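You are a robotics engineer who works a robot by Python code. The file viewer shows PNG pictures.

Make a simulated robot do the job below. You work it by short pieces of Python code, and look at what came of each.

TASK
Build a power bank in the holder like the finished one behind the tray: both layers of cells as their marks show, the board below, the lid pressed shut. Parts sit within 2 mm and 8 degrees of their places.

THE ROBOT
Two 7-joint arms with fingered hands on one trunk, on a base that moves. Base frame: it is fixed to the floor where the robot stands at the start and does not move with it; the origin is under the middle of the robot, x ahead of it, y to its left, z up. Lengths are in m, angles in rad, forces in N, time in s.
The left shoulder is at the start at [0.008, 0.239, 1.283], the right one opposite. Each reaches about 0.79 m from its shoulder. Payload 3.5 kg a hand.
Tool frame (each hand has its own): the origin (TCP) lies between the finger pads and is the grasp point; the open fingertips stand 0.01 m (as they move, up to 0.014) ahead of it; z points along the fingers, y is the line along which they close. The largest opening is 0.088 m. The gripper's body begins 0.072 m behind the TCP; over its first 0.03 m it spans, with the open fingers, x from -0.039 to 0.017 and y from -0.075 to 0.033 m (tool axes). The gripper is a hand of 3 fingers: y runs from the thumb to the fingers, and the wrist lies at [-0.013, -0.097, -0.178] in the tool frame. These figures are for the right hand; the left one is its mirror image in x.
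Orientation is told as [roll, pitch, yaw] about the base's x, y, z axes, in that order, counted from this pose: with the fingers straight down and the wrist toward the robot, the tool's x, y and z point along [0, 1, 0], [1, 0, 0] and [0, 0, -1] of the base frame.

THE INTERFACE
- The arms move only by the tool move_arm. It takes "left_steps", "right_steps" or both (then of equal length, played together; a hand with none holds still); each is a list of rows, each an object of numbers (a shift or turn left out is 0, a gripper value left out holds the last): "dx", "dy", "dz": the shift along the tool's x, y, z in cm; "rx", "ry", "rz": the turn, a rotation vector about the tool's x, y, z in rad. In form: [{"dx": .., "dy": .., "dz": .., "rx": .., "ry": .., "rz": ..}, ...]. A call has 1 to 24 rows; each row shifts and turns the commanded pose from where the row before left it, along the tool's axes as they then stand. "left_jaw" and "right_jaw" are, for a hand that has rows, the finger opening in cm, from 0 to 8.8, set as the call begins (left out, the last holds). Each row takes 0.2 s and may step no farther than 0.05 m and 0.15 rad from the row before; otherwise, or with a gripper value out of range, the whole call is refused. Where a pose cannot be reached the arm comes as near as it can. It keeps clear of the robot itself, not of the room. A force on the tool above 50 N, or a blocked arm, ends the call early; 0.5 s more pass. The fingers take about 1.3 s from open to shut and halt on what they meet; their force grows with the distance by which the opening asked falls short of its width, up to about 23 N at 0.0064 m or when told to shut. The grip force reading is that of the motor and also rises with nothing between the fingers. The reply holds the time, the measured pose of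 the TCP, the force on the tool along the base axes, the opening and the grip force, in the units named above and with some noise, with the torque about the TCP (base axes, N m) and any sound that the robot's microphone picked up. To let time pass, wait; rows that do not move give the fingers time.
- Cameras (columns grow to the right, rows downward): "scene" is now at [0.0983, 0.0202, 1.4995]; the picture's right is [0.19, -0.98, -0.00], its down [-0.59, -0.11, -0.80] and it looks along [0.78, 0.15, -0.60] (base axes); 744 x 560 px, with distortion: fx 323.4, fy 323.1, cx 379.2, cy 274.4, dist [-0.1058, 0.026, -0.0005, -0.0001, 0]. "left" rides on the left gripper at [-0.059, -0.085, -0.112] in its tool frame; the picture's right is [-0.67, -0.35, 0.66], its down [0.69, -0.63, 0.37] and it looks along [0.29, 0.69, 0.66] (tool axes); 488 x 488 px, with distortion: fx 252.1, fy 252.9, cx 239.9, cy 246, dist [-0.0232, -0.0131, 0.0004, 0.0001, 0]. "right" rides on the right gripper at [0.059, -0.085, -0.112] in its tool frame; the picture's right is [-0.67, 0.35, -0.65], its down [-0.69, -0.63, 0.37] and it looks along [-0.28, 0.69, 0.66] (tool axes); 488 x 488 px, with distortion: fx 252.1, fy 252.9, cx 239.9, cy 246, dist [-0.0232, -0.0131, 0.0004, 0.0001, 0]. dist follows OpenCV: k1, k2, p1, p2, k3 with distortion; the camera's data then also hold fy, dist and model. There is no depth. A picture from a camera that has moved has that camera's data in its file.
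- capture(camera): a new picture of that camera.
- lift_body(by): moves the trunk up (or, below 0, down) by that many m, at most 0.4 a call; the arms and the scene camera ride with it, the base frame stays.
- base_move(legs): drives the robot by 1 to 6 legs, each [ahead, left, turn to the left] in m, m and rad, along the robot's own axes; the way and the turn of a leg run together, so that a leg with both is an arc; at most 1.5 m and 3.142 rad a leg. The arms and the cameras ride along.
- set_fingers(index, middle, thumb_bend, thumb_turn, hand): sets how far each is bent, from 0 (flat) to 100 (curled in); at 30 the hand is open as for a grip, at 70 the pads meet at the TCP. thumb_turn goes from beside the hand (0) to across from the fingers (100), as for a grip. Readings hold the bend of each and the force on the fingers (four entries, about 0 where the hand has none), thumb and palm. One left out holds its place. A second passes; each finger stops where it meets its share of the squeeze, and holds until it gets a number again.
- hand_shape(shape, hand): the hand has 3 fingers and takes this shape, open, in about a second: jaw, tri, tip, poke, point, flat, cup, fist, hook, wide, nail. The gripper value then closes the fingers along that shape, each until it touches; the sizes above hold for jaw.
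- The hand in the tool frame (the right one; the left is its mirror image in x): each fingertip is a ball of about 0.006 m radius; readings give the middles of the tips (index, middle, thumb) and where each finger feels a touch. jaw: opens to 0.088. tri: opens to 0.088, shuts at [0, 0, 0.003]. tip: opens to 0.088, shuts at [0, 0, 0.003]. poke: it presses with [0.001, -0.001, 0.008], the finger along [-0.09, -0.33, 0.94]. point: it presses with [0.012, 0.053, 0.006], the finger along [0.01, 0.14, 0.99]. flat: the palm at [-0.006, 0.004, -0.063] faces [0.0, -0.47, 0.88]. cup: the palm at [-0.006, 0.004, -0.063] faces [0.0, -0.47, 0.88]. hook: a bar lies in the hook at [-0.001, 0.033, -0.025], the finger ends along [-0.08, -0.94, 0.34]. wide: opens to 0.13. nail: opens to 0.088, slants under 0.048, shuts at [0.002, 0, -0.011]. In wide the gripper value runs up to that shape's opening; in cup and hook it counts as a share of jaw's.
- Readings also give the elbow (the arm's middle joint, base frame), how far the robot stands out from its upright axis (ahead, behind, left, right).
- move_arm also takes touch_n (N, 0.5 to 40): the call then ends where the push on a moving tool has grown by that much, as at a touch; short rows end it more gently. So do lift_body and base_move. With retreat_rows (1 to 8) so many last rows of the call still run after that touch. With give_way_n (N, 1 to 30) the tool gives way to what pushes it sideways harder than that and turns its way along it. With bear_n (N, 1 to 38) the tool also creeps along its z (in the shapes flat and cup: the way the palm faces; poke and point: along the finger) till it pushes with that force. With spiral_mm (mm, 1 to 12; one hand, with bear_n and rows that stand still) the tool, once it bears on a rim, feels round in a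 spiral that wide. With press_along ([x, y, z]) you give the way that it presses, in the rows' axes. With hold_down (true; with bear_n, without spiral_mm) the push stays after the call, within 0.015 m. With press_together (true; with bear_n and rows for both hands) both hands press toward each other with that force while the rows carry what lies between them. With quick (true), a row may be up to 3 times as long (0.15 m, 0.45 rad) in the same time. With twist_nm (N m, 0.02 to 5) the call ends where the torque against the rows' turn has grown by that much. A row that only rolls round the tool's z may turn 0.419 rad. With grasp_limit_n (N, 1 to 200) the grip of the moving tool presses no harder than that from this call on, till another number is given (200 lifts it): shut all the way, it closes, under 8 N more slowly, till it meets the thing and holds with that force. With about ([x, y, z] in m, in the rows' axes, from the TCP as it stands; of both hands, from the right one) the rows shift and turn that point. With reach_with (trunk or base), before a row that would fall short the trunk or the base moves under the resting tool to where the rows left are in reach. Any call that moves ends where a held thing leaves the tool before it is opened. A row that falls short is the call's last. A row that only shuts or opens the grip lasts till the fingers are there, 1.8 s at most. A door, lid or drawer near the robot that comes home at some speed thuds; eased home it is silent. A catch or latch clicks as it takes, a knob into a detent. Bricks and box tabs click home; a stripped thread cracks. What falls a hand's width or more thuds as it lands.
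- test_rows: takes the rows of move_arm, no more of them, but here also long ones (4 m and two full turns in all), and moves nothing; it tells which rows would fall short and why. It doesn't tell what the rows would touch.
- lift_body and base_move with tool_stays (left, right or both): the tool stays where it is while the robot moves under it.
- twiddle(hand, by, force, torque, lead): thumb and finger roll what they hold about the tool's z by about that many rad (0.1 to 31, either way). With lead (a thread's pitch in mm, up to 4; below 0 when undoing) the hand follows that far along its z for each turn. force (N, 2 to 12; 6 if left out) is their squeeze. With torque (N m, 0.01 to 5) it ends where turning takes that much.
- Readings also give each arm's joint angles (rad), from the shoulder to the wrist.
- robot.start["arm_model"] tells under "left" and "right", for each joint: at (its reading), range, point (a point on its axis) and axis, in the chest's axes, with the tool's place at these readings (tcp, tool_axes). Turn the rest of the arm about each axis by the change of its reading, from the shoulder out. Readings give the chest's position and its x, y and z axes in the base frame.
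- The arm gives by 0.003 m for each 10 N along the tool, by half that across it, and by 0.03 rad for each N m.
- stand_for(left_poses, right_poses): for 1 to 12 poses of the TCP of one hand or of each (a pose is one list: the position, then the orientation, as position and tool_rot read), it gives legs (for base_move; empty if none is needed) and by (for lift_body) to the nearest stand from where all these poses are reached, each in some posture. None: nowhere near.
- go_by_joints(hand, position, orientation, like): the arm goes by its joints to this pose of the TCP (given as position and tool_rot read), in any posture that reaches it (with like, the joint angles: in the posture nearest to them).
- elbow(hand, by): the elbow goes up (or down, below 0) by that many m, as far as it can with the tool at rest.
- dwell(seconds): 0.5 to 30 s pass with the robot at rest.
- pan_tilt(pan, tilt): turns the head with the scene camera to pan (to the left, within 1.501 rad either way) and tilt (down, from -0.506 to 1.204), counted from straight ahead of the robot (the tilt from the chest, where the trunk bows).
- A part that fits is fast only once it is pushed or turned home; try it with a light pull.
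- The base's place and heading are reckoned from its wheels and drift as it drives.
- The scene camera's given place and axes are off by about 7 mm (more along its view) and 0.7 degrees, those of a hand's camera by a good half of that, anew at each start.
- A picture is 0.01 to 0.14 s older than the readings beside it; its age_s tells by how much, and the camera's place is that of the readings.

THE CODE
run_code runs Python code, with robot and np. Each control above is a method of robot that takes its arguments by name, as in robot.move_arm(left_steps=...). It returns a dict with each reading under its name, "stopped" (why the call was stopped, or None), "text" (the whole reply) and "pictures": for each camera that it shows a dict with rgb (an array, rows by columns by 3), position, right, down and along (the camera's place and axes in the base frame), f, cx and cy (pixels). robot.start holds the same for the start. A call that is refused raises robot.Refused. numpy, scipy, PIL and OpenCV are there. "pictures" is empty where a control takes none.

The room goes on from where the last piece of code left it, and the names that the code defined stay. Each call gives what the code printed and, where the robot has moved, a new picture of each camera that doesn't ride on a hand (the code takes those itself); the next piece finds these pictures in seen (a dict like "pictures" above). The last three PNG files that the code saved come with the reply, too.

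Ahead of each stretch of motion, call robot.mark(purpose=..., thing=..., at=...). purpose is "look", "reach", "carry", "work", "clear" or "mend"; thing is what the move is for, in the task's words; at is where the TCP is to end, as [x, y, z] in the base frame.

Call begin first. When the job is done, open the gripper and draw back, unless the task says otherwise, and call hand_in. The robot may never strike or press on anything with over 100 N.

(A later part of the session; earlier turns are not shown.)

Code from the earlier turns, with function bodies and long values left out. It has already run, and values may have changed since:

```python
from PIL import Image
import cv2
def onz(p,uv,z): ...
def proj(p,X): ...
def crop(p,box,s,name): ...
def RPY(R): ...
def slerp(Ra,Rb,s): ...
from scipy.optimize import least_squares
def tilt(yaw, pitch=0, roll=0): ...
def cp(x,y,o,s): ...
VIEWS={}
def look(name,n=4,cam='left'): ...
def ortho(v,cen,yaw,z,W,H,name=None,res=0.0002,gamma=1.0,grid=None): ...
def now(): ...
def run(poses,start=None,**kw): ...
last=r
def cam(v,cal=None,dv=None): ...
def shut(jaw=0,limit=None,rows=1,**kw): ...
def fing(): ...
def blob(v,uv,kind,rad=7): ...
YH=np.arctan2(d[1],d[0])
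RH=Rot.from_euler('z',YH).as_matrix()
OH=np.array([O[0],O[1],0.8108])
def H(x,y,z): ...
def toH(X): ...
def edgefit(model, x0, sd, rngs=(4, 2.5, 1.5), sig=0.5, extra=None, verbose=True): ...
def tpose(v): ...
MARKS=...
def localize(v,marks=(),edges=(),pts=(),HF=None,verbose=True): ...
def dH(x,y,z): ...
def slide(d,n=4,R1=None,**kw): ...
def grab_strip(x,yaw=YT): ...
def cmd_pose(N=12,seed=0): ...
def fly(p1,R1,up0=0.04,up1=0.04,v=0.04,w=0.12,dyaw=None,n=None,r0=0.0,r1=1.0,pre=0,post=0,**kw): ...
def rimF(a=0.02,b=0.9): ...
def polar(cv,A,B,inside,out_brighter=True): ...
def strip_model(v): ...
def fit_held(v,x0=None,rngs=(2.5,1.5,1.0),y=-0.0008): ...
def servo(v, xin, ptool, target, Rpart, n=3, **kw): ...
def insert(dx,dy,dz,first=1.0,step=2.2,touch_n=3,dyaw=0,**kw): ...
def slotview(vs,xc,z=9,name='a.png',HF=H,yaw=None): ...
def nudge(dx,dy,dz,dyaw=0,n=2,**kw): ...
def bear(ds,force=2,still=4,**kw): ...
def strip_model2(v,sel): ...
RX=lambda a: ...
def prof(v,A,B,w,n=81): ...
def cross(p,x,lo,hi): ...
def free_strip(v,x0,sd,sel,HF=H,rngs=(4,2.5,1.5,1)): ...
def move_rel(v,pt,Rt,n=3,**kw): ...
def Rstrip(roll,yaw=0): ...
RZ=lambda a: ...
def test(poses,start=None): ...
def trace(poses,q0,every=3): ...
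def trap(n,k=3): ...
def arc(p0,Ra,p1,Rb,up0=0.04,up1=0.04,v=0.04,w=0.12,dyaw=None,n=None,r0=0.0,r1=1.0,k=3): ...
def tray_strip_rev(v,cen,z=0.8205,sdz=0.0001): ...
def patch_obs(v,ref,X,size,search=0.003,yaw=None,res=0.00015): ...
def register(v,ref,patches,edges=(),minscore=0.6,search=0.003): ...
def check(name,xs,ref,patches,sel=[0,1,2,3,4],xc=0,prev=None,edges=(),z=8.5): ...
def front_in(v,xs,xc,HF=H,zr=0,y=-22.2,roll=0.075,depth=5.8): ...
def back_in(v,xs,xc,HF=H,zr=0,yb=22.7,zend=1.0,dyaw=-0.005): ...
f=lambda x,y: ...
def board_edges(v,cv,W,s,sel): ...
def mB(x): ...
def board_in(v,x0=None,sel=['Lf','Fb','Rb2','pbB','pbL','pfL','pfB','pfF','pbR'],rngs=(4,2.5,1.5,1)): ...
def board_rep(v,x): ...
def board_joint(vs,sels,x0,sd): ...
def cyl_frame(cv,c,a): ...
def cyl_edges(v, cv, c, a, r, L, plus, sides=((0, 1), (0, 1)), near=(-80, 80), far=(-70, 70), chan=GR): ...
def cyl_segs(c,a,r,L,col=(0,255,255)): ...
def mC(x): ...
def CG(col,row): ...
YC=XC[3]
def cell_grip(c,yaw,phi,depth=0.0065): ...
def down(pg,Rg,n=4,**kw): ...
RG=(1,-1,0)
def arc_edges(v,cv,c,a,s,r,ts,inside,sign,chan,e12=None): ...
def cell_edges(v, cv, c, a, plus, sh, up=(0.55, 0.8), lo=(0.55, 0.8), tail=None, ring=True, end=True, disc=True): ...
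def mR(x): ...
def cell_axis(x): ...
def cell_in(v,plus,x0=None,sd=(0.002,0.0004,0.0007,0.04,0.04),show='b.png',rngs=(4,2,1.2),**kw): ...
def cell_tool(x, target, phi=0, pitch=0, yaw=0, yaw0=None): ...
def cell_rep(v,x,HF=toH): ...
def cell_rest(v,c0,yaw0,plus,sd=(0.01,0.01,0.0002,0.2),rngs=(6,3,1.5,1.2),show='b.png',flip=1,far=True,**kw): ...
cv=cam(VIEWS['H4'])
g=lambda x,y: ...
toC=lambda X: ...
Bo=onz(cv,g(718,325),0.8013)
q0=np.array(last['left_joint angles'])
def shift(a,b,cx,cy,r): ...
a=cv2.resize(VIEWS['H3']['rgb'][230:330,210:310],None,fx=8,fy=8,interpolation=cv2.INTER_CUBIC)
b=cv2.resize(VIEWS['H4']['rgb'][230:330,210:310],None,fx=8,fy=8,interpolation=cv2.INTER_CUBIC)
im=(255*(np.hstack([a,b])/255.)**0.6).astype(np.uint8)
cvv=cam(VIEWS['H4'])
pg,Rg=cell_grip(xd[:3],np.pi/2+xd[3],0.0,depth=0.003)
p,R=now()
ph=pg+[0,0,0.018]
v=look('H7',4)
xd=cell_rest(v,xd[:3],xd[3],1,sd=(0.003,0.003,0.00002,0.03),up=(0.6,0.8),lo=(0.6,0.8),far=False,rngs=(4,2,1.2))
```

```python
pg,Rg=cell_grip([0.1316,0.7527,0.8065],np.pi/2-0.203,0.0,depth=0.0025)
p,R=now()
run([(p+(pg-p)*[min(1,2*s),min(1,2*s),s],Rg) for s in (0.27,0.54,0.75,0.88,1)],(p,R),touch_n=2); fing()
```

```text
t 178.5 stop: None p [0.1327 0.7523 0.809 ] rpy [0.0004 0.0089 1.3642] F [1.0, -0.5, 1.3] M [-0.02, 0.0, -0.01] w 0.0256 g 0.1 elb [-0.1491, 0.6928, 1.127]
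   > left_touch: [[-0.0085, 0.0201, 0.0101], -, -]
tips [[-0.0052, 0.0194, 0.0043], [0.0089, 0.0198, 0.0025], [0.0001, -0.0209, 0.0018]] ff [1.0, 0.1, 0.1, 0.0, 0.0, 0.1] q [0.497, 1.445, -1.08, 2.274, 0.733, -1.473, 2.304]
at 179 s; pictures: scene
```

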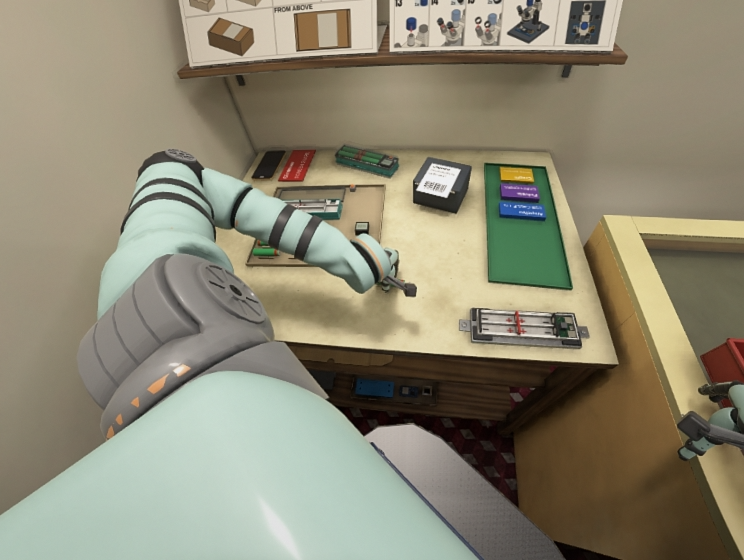

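```python
slide([0,-0.0005,0.0012],n=1)
shut(0,limit=6); fing()
v=look('H8',4)
robot.mark(purpose='carry',thing='cell',at=H(-35,11,17).round(4).tolist())
slide([0,0,0.010],n=2); fing()
v=look('H9',4)
SDC=(0.002,0.0002,0.0005,0.02,0.03); KW=dict(end=False,up=(0.62,0.8),lo=(0.62,0.8))
xc8=cell_in(VIEWS['H8'],1,x0=[0.001,0,0.0025,0,0],sd=SDC,show=None,**KW)
xc=cell_in(v,1,x0=xc8,sd=SDC,**KW)
print(shift(VIEWS['H8'],VIEWS['H9'],277,256,7))
```

```text
t 179.0 stop: None p [0.1318 0.7527 0.8097] rpy [0.002  0.0097 1.3664] F [-0.2, -0.2, -0.7] M [-0.03, -0.03, 0.01] w 0.0256 g 0.1 elb [-0.1494, 0.694, 1.1268]
t 180.3 stop: None p [0.1318 0.7527 0.8097] rpy [0.0019 0.0097 1.3663] F [-0.8, 0.3, 1.0] M [0.0, -0.04, 0.01] w 0.0121 g 6.0 elb [-0.1494, 0.694, 1.1268]
   > left_mean force: [0.15, 0.02, 0.36]
   > left_touch: [[-0.0055, 0.0073, 0.0033], [0.0094, 0.0078, 0.0027], [-0.0001, -0.0099, 0.0031]]
tips [[-0.0049, 0.0109, 0.0036], [0.0091, 0.0116, 0.0029], [0.0001, -0.0144, 0.0032]] ff [4.4, 2.0, 0.0, 0.0, 6.2, 0.1] q [0.499, 1.443, -1.08, 2.274, 0.737, -1.477, 2.304]
t 181.0 stop: None p [0.1321 0.7527 0.8191] rpy [0.0013 0.0086 1.366 ] F [0.8, 0.2, -0.2] M [-0.03, 0.01, 0.0] w 0.0118 g 7.2 elb [-0.1475, 0.6947, 1.1341]
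   > left_touch: [[-0.0051, 0.008, 0.0036], [0.0099, 0.0077, 0.0037], [-0.0002, -0.0093, 0.0031]]
tips [[-0.0047, 0.0102, 0.0038], [0.0098, 0.0118, 0.0032], [0.0001, -0.0144, 0.0032]] ff [4.4, 2.0, 0.0, 0.1, 6.3, 0.1] q [0.508, 1.466, -1.068, 2.3, 0.763, -1.487, 2.306]
cell in tool [ 1.02 -0.09  3.81] [-0.017 -0.   ] 72
cell in tool [ 1.04 -0.11  3.83] [-0.018 -0.014] 74
(np.float64(-0.625), np.float64(0.0), 0.992)
at 181 s; pictures: scene, b.png
```

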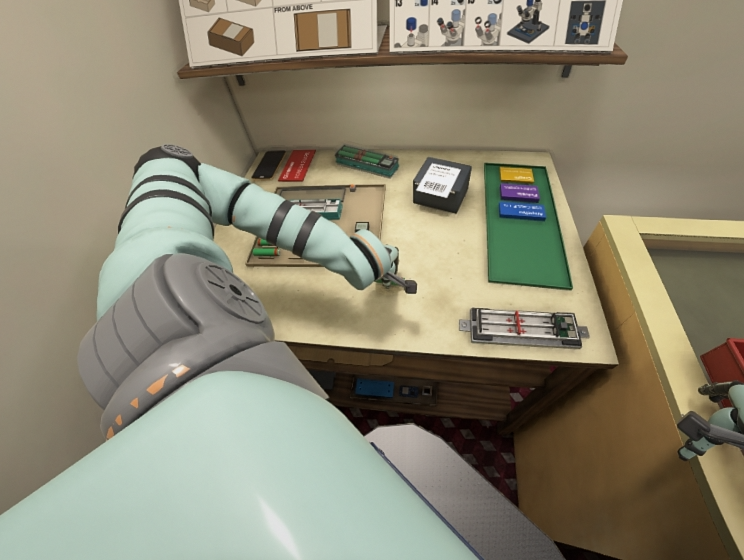

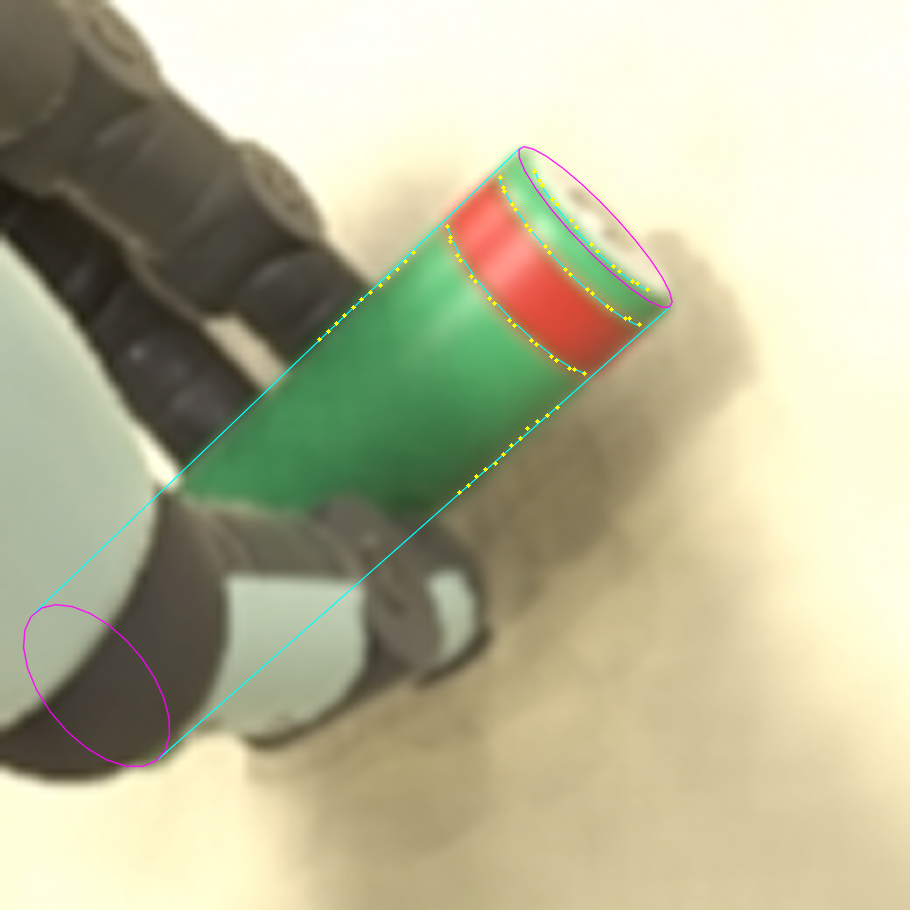

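```python
xc=cell_in(v,1,x0=[0.001,-0.001,0.0028,-0.018,-0.01],sd=SDC,show=None,**KW)
pt,Rt=cell_tool(xc,H(-35,11,32)); print(toH(pt),RPY(Rt))
fly(pt,Rt,up0=0.04,up1=0.03); fing()
v=look('H10',5); crop(v,(0,0,488,488),2,'a.png')
xc=cell_in(v,1,x0=xc,sd=SDC,**KW)
print(shift(VIEWS['H9'],v,277,256,7))
```

```text
cell in tool [ 0.76 -0.92  2.81] [-0.017 -0.014] 74
[-34.2142  11.9316  34.7945] [ 0.0142 -0.0001  1.5059]
t 183.8 stop: None p [0.3412 0.6592 0.8453] rpy [0.015  0.0002 1.5044] F [0.4, -0.5, -0.9] M [-0.01, 0.01, 0.03] w 0.0117 g 5.3 elb [0.0807, 0.7073, 1.0346]
   > left_touch: [[-0.0047, 0.0084, 0.0029], [0.0094, 0.0078, 0.0044], [0.0004, -0.0102, 0.0028]]
tips [[-0.0047, 0.0102, 0.0038], [0.0098, 0.0118, 0.0032], [0.0001, -0.0144, 0.0032]] ff [4.2, 1.9, 0.1, 0.0, 6.3, 0.1] q [0.984, 0.695, -1.19, 2.016, 1.45, -2.48, 2.988]
cell in tool [ 0.73 -0.82  2.9 ] [-0.017 -0.019] 74
(np.float64(0.25), np.float64(0.375), 0.918)
at 184 s; pictures: scene, a.png, b.png
```

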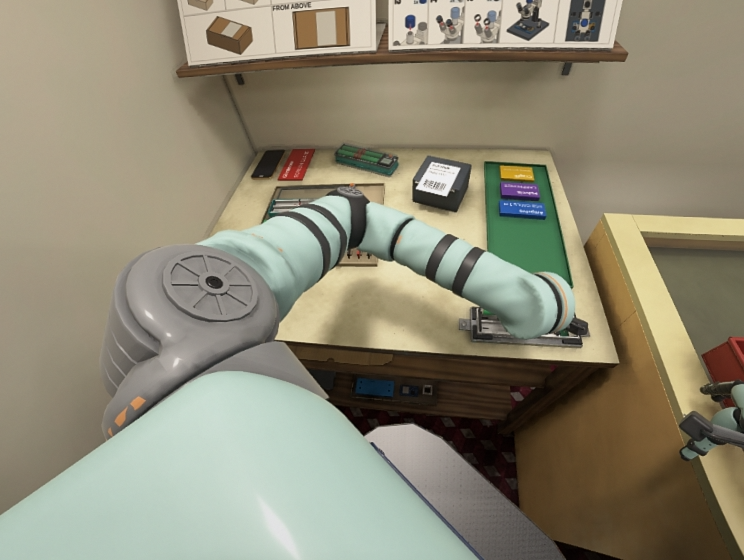

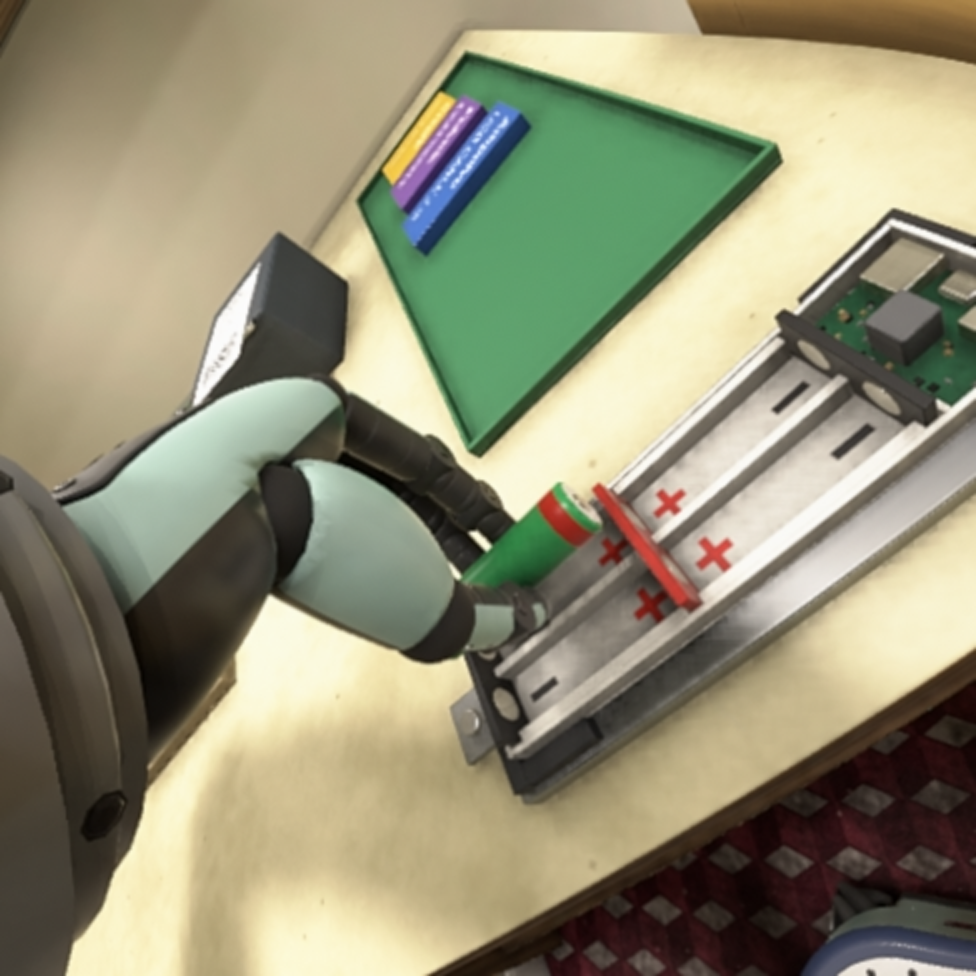

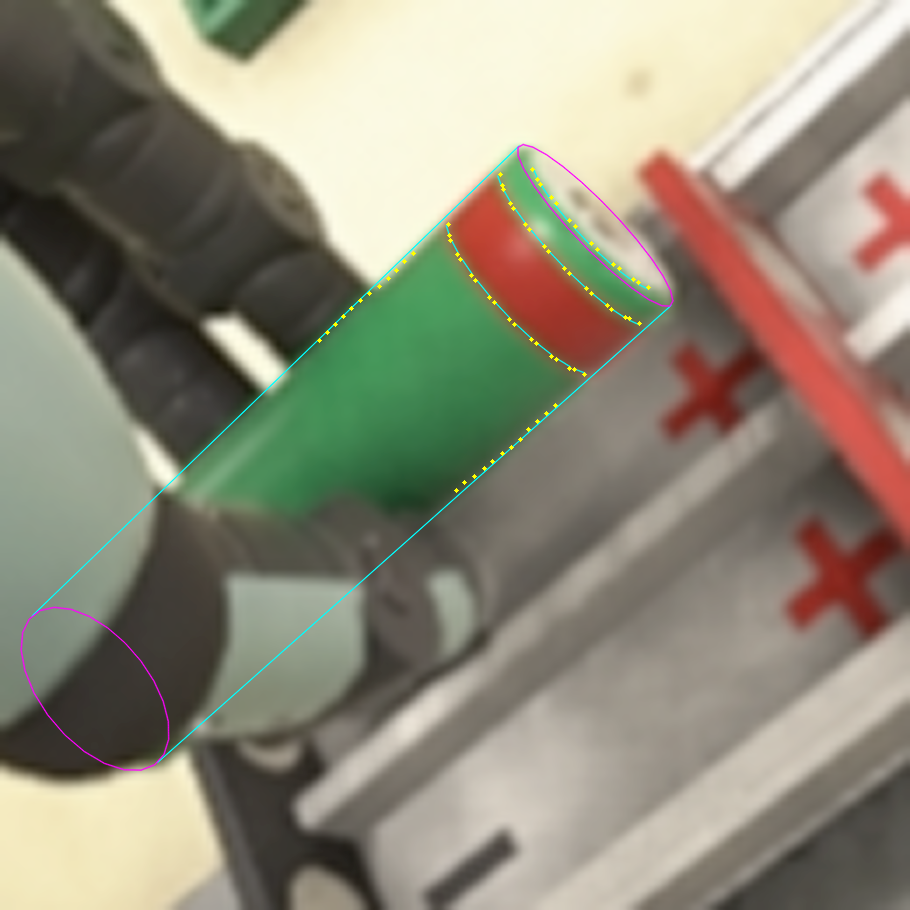

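```python
def strip_top(v,x0,HF=H,ztop=18,t=((0.05,0.95),(0.05,0.95)),chan=None,verbose=True):
    cv=cam(v)
    def m(x):
        W=lambda a,b:HF(x[0]+b*x[2]+a*x[1],a*23.25,ztop)
        return [(v,cv,W(-1,b),W(1,b),*tt,0)+(() if chan is None else (chan,)) for b,tt in zip((-1,1),t) if tt]
    x,E=edgefit(m,[x0,0,1.6],[1,0.5,0.1],rngs=(2.5,1.5),verbose=False)
    if verbose: print('strip top x',x.round(2),[len(e) for e in E])
    return x
v=VIEWS['H10']
E=localize(v,['pl_fr','pl_br','pl_fl','mi_fl','mi_fr','mi_br'],[(H(-74.3,-26.1,9),H(111,-26.1,9),0.05,0.8,0)])
cell_rep(v,xc)
strip_top(v,0,t=((0.05,0.95),None)); strip_top(v,-70.1,t=((0.05,0.5),(0.05,0.5))); strip_top(v,70.1)
ortho(v,H(-35,0,0)[:2],YH,H(0,0,18)[2],0.1,0.07,'a.png',res=0.00008,grid=0.005)
ortho(VIEWS['G10'],H(-35,0,0)[:2],YH,H(0,0,18)[2],0.1,0.07,'b.png',res=0.00008,grid=0.005)
ortho(v,H(-35,0,0)[:2],YH,H(0,0,8.3)[2],0.1,0.07,'c.png',res=0.00008,grid=0.005)
```

```text
dv mm [-0.3  -0.33 -2.89] [-0.0009 -0.      0.0113] [[-0.8, 1.3], [0.0, 1.0], [1.4, -0.7], [-1.3, -0.1], [1.7, 0.8], [1.5, 0.0]] [125]
left end [-69.5   12.14  28.63] right end [-4.51 12.76 28.88]
strip top x [ 0.06 -0.13  1.6 ] [43]
strip top x [-70.08  -0.02   0.04] [21, 21]
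strip top x [69.26 -0.23  1.65] [34, 42]
at 184 s; pictures: a.png, b.png, c.png
```

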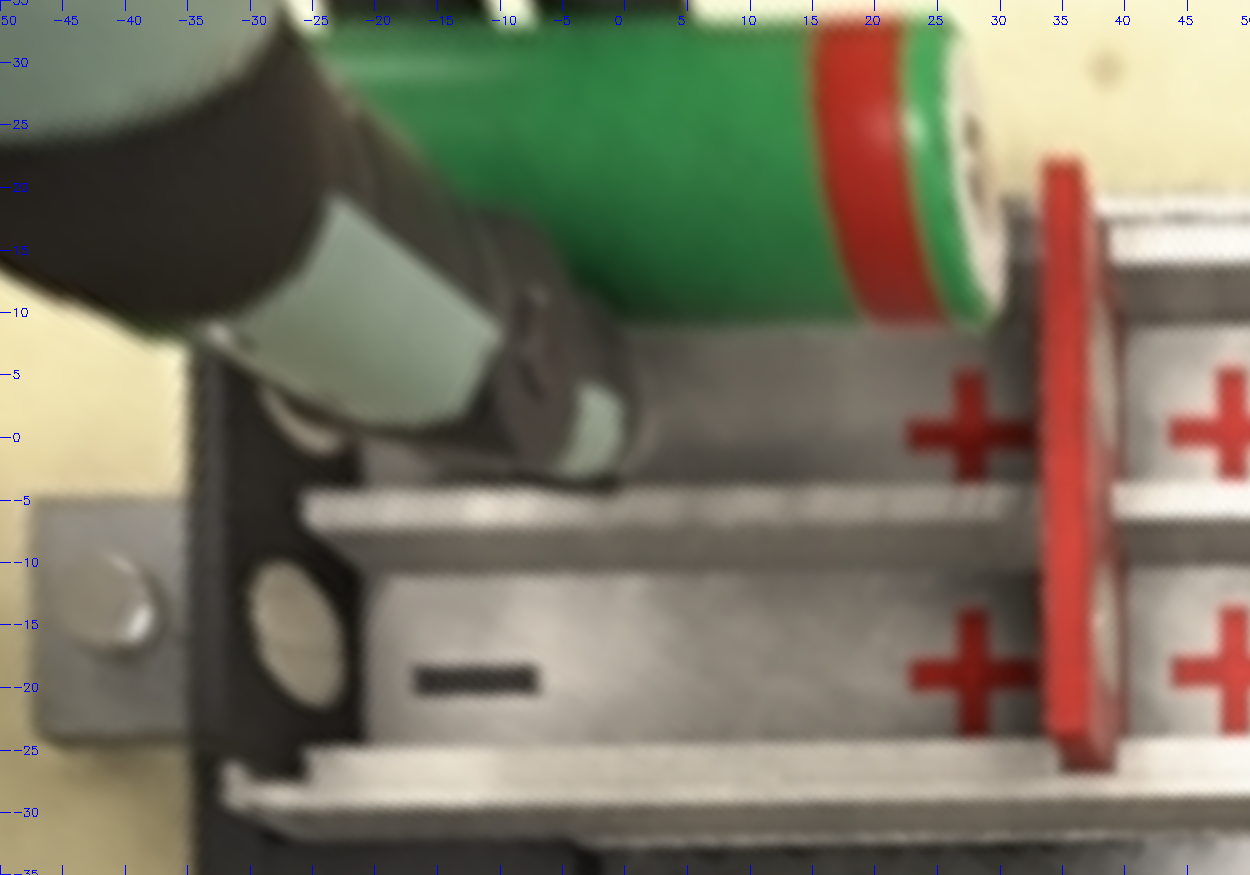

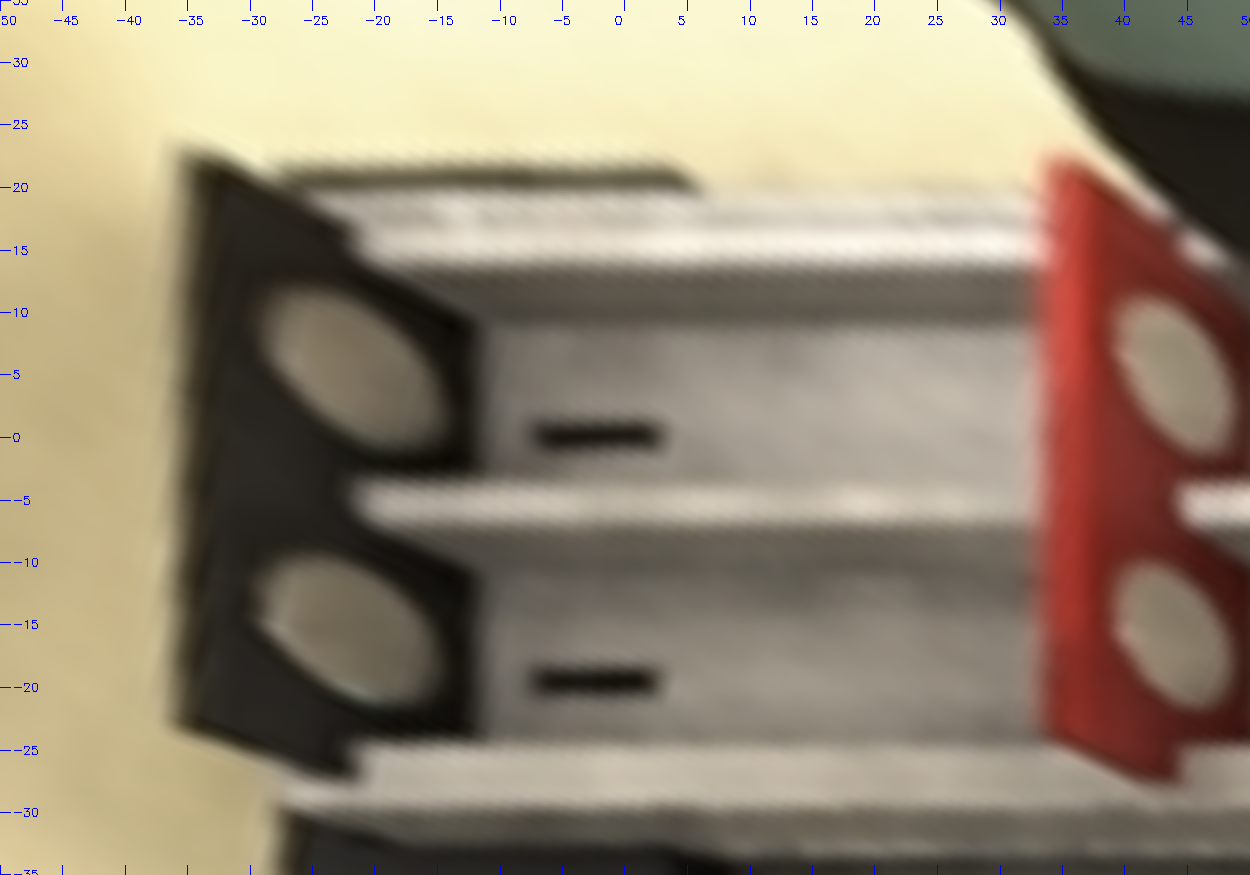

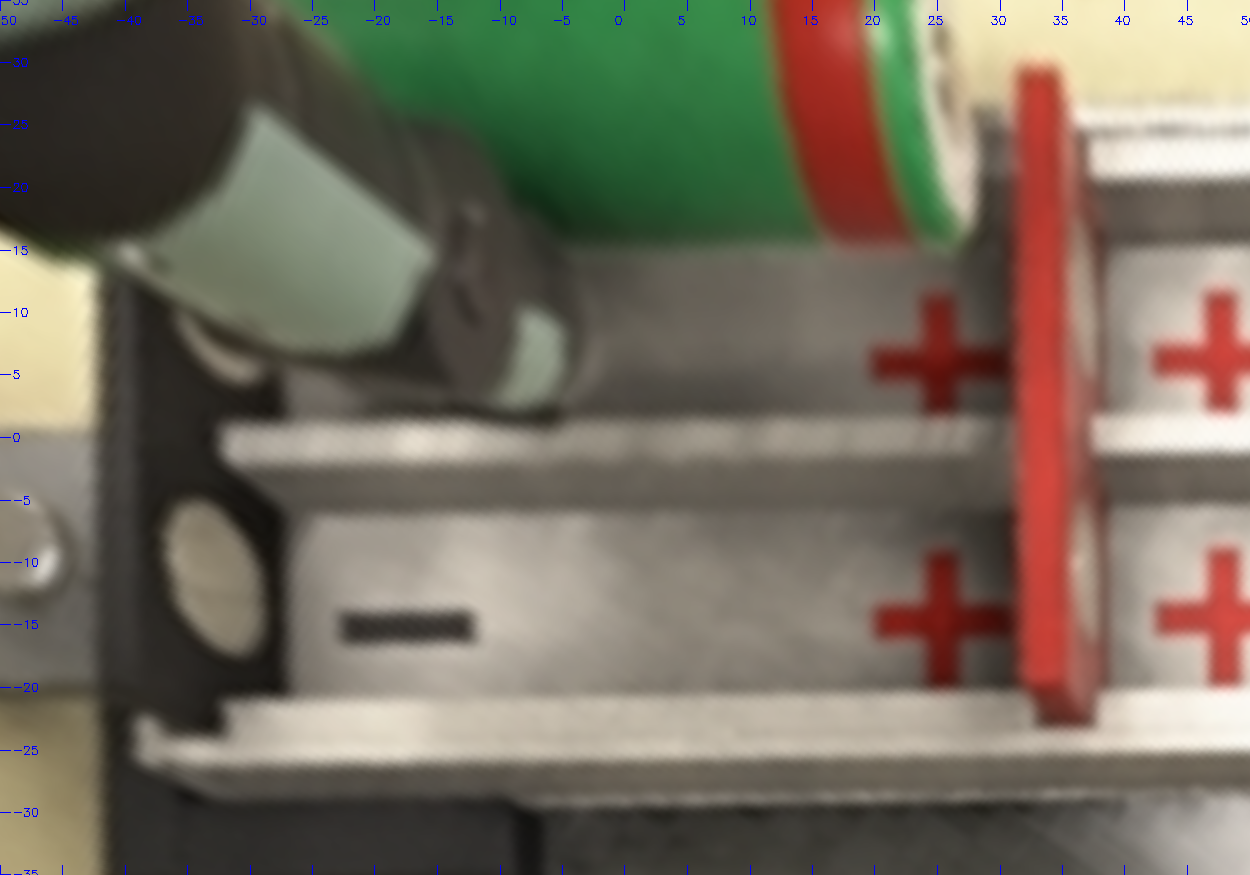

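```python
obs={}
for k,ms in dict(G5=['pl_fr','pl_br','mi_fl','mi_bl'],G10=['pl_fr','pl_br','mi_fl','mi_bl'],G6=['pl_fr','pl_br','mi_fl','mi_bl'],H10=['pl_fr','pl_br','mi_fl','mi_fr','mi_br'],G1=['pl_fr','pl_br','pl_fl','pl_bl','mi_fr','mi_br']).items():
    vv=VIEWS[k]; cv=cam(vv)
    for mk in ms:
        X=H(MARKS[mk][0],MARKS[mk][1],0); u=proj(cv,X)[0]; rad=0.0065*252/np.linalg.norm(X-cv['position'])+1.5
        obs[k,mk]=np.array(blob(vv,u,MARKS[mk][2],rad))
ks=['G5','G10','G6','H10','G1']
def mkpos(x,mk):
    a=x[0] if mk[0]=='p' else x[1]; return H(np.sign(MARKS[mk][0])*a+x[3],np.sign(MARKS[mk][1])*x[2]+x[4]+x[6]*MARKS[mk][0],x[5])
def f(x):
    r=[(proj(cam(VIEWS[k],dv=x[7+6*ks.index(k):13+6*ks.index(k)]*[1e-3,1e-3,1e-3,1e-3,1e-3,1e-3]),mkpos(x,mk))[0]-u)/0.2 for (k,mk),u in obs.items()]
    return np.concatenate(r+[x[7:]/np.tile([0.8,0.8,0.8,2,2,2],len(ks))])
s=least_squares(f,np.r_[11.7,58.3,11,0,0,0,0,np.zeros(6*len(ks))]); print(s.x[:7].round(3)); print(s.x[7:].reshape(-1,6).round(2)); print((s.fun[:2*len(obs)]*0.2).round(1).reshape(-1,2).tolist())
crop(VIEWS['H10'],(220,150,488,410),4,'a.png')
```

```text
[12.395 59.039 11.128 -0.732  0.393  0.14   0.001]
[[ 0.3  -0.34  0.06 -0.01  0.85 -0.84]
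 [ 0.27 -0.08  0.5  -0.15  1.35 -1.27]
 [-0.34  0.44  0.4   0.15  1.46 -1.65]
 [-0.76 -0.92 -0.16 -0.82  0.72  0.06]
 [ 0.53  0.9  -0.8   0.51 -0.51  0.85]]
[[-0.0, 0.1], [0.2, -0.1], [0.0, -0.1], [-0.1, -0.0], [0.0, 0.1], [0.1, -0.0], [-0.2, 0.0], [-0.0, -0.1], [0.0, 0.0], [0.1, 0.1], [-0.1, -0.1], [-0.1, -0.1], [-0.0, 0.0], [0.6, 0.2], [-0.3, 0.1], [-0.3, 0.0], [0.0, -0.2], [0.5, -0.4], [0.3, -0.0], [-0.3, 0.2], [-0.2, -0.1], [-0.0, 0.1], [-0.3, 0.4]]
at 184 s; pictures: a.png
```

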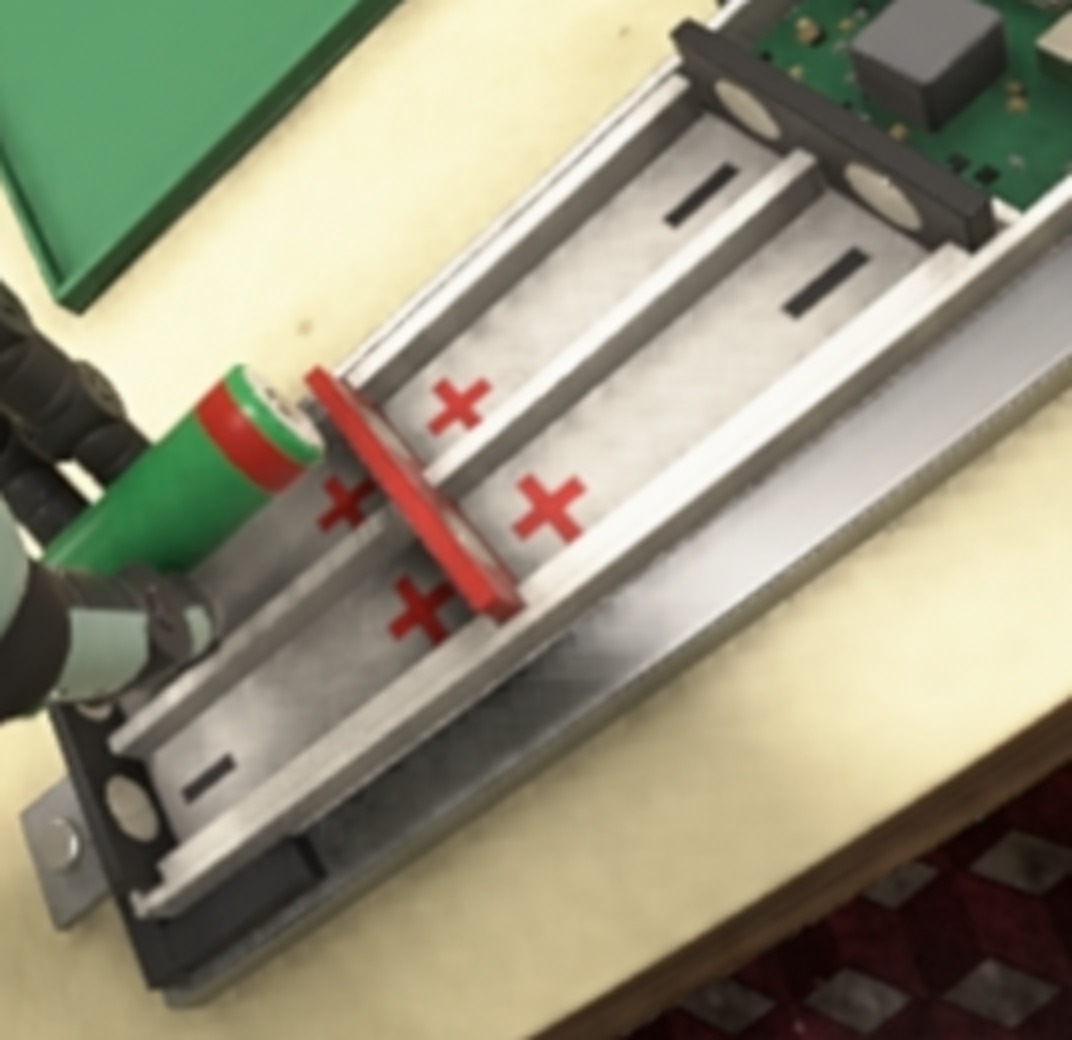

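```python
OH=OH+dH(-0.73,0.39,0.14)
MARKS={k:(np.sign(m[0])*(12.4 if k[0]=='p' else 59.04),np.sign(m[1])*11.13,m[2]) for k,m in MARKS.items()}
def locm(v,ms,HF=None,sd=(0.8,0.8,0.7,2,2,2),verbose=True):
    HF=HF or H; v['dv']=np.zeros(6); ob=[]
    for it in range(2):
        cv=cam(v); ob=[]
        for mk in ms:
            X=HF(MARKS[mk][0],MARKS[mk][1],0); u=proj(cv,X)[0]; ob.append((X,np.array(blob(v,u,MARKS[mk][2],0.0065*252/np.linalg.norm(X-cv['position'])+1.5))))
        f=lambda x:np.concatenate([(proj(cam(v,dv=x*1e-3),X)[0]-u)/0.25 for X,u in ob]+[x/np.array(sd)])
        s=least_squares(f,np.zeros(6),loss='soft_l1'); v['dv']=s.x*1e-3
    if verbose: print('dv',(s.x[:3]@RH).round(2),s.x[3:].round(1),(s.fun[:-6]*0.25).round(1).reshape(-1,2).tolist())
v=VIEWS['H10']; locm(v,['pl_fr','pl_br','mi_fl','mi_fr','mi_br']); cell_rep(v,xc)
locm(VIEWS['G10'],['pl_fr','pl_br','mi_fl','mi_bl']); locm(VIEWS['G1'],['pl_fr','pl_br','pl_fl','pl_bl','mi_fr','mi_br'])
# red strip: height and place from two sides
def mS(x):
    out=[]
    for k,edges in(('H10',[(-1,0.05,0.95)]),('G10',[(-1,0.05,0.95)]),('G1',[(1,0.05,0.95)])):
        vv=VIEWS[k];cv=cam(vv);W=lambda a,b:H(x[0]+b*1.6+a*x[1],a*23.25,x[2])
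        out+=[(vv,cv,W(-1,b),W(1,b),t0,t1,0,RG) for b,t0,t1 in edges]
    return out
edgefit(mS,[0,0,18],[1,1,2],rngs=(3,1.5))
ortho(v,H(-35,0,0)[:2],YH,H(0,0,18)[2],0.1,0.07,'a.png',res=0.00008,grid=0.005)
ortho(v,H(-35,0,0)[:2],YH,H(0,0,8.3)[2],0.1,0.07,'c.png',res=0.00008,grid=0.005)
```

```text
dv [-0.63 -1.06  0.06] [-0.4  0.4 -1. ] [[-0.0, 0.0], [0.6, 0.3], [-0.2, -0.0], [-0.2, 0.0], [0.2, -0.2]]
left end [-69.12  11.43  31.46] right end [-4.12 11.26 31.67]
dv [0.15 0.03 0.36] [-0.   1.2 -1.2] [[0.1, 0.1], [0.2, -0.0], [-0.2, 0.0], [-0.1, -0.2]]
dv [ 1.21  1.54 -2.58] [ 0.3 -0.5 -0.4] [[1.3, 0.0], [0.7, 0.7], [-0.3, -0.1], [-0.6, -0.4], [0.2, -0.2], [-0.4, 0.4]]
fit [ 0.4133  0.0217 18.7607] sd [0.0334 0.061  0.1287] rms 0.56 [43, 33, 49]
at 184 s; pictures: a.png, c.png
```

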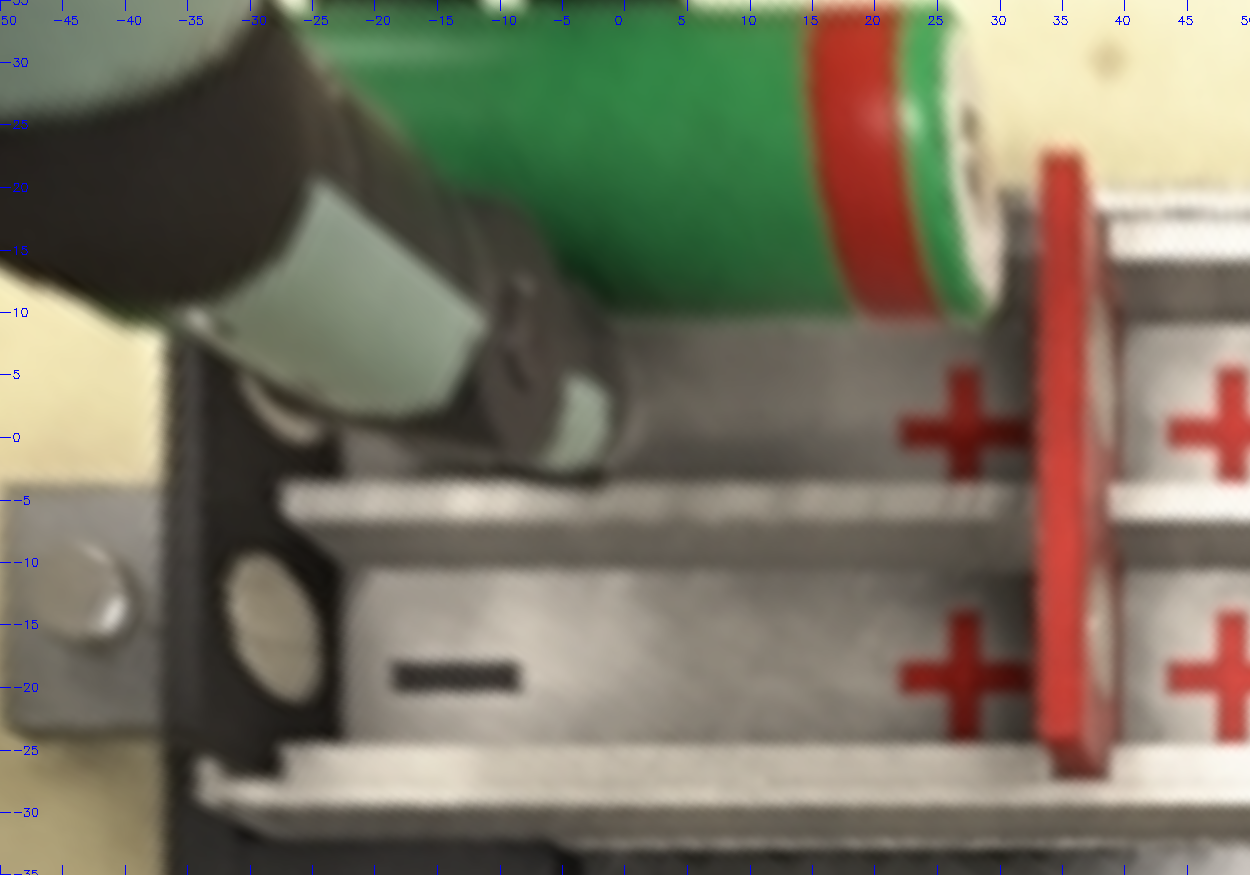

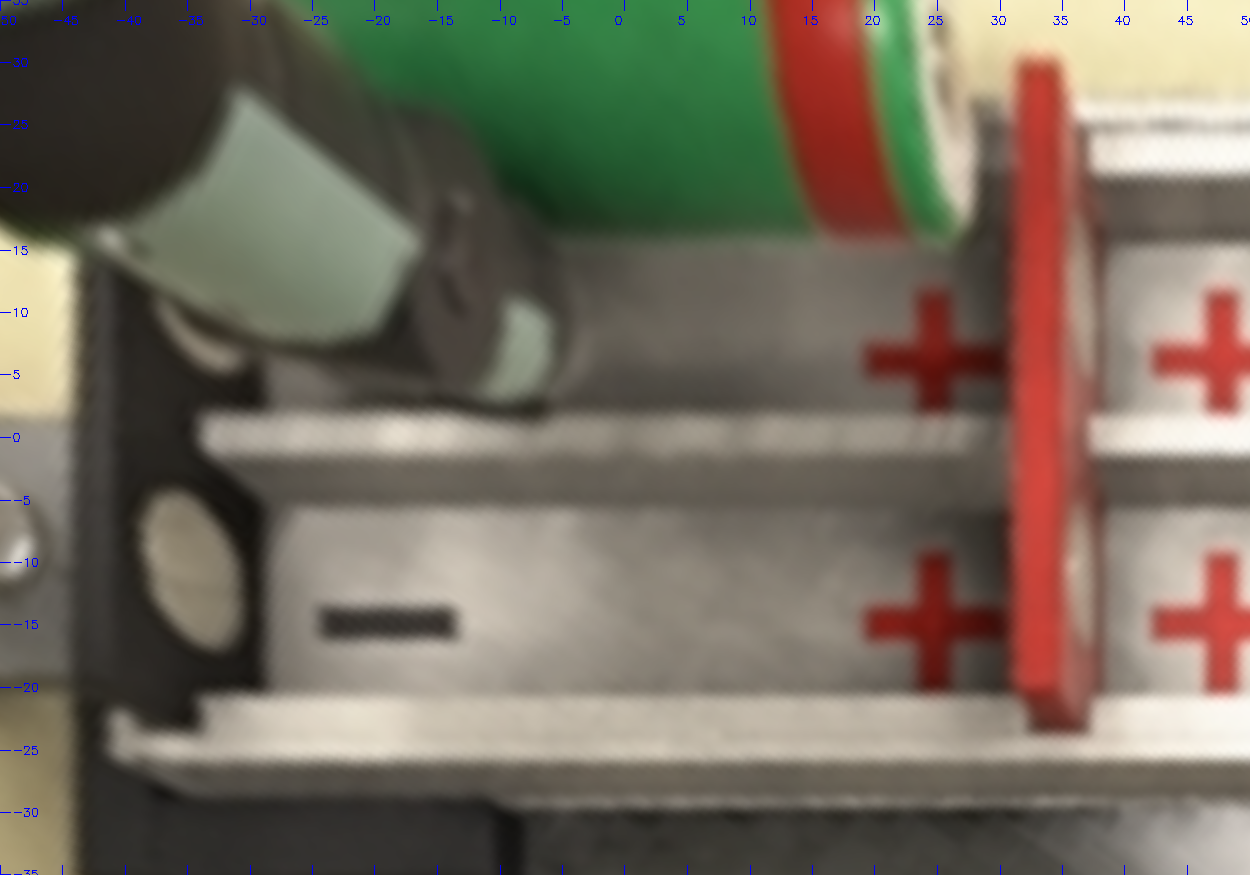

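```python
def cell_path(v,x,xm,y,zend,phi=0,HF=None,s=1,zr=0,yaw0=None):
    HF=HF or H
    W=[(1.0,28.5,0.06),(1.0,26.5,0.07),(-0.3,25.4,0.07),(-0.3,23.5,0.045),(-0.1,21.3,0.02)]
    zs=np.linspace(21.3,zend,max(2,int(np.ceil((21.3-zend)/2.2))+1))[1:]
    return [cell_tool(x,HF(xm+s*dx,y,z+zr),phi,s*pt,yaw0=yaw0) for dx,z,pt in W+[(0,z,0) for z in zs]]
ps=cell_path(v,xc,-35.15,11.2,16.0); test(ps,tpose(v))
run(ps,tpose(v),touch_n=2.5); fing()
v=look('H11',5); locm(v,['pl_fr','pl_br','mi_fl','mi_fr','mi_br'])
xc2=cell_in(v,1,x0=xc,sd=SDC,**KW); cell_rep(v,xc2)
```

```text
every row is in reach

t 186.1 stop: stopped in row 8 (left hand): the force on the tool changed by as much as was asked; the commanded pose now lies on the row's line, as far along as the tool got p [0.3426 0.658  0.8314] rpy [0.0167 0.0014 1.5101] F [0.3, 0.4, 0.8] M [-0.01, 0.02, 0.01] w 0.0117 g 5.9 elb [0.0785, 0.7009, 1.028]
   > left_touch: [[-0.0066, 0.0079, 0.0029], [0.0103, 0.0085, 0.0039], [-0.0006, -0.0102, 0.003]]
   > stopped in row 8 (left hand): the force on the tool changed by as much as was asked; the commanded pose now lies on the row's line, as far along as the tool got
tips [[-0.0051, 0.0107, 0.0031], [0.0099, 0.0119, 0.0037], [0.0001, -0.0144, 0.0032]] ff [4.7, 1.9, 0.0, 0.1, 6.2, 0.2] q [0.958, 0.677, -1.197, 1.984, 1.388, -2.445, 2.957]
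dv [-1.19  0.17  0.64] [-0.4 -0.1 -0.6] [[-0.2, 0.1], [0.4, 0.4], [-0.1, -0.1], [-0.0, -0.1], [0.1, -0.1]]
cell in tool [ 0.82 -0.73  2.98] [-0.021 -0.04 ] 74
left end [-68.29  11.64  17.41] right end [-3.31 11.63 18.93]
at 186 s; pictures: scene, b.png
```

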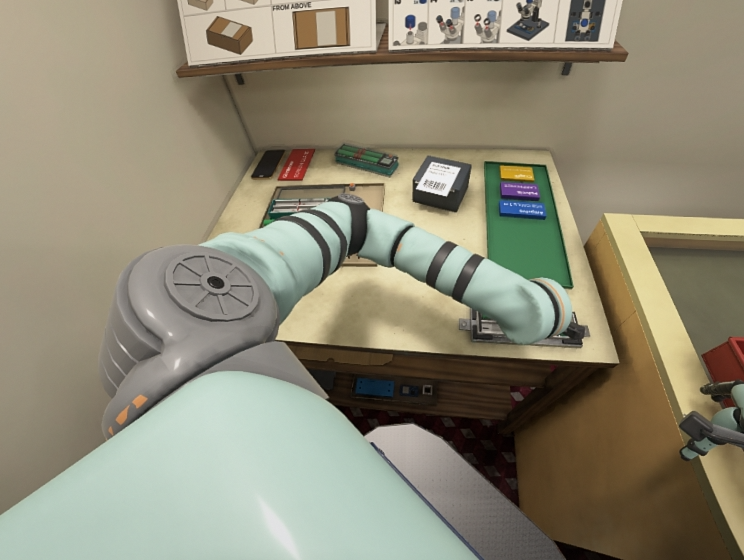

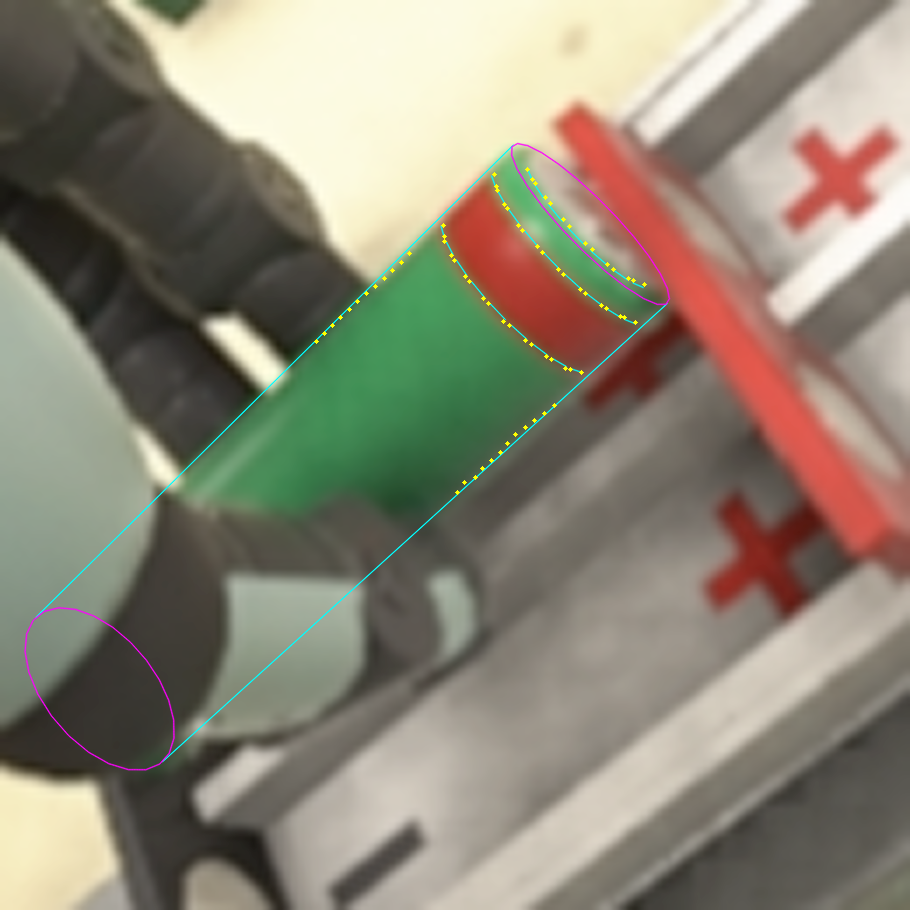

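```python
crop(v,(265,228,325,288),16,'a.png')
ortho(v,H(-35,0,0)[:2],YH,H(0,0,18.5)[2],0.1,0.07,'b.png',res=0.00008,grid=0.005)
print(shift(VIEWS['H10'],v,277,256,6)); print(toH(tpose(v)[0]))
```

```text
(np.float64(-0.875), np.float64(0.125), 0.995)
[-34.9405  12.3913  21.1365]
at 186 s; pictures: a.png, b.png
```

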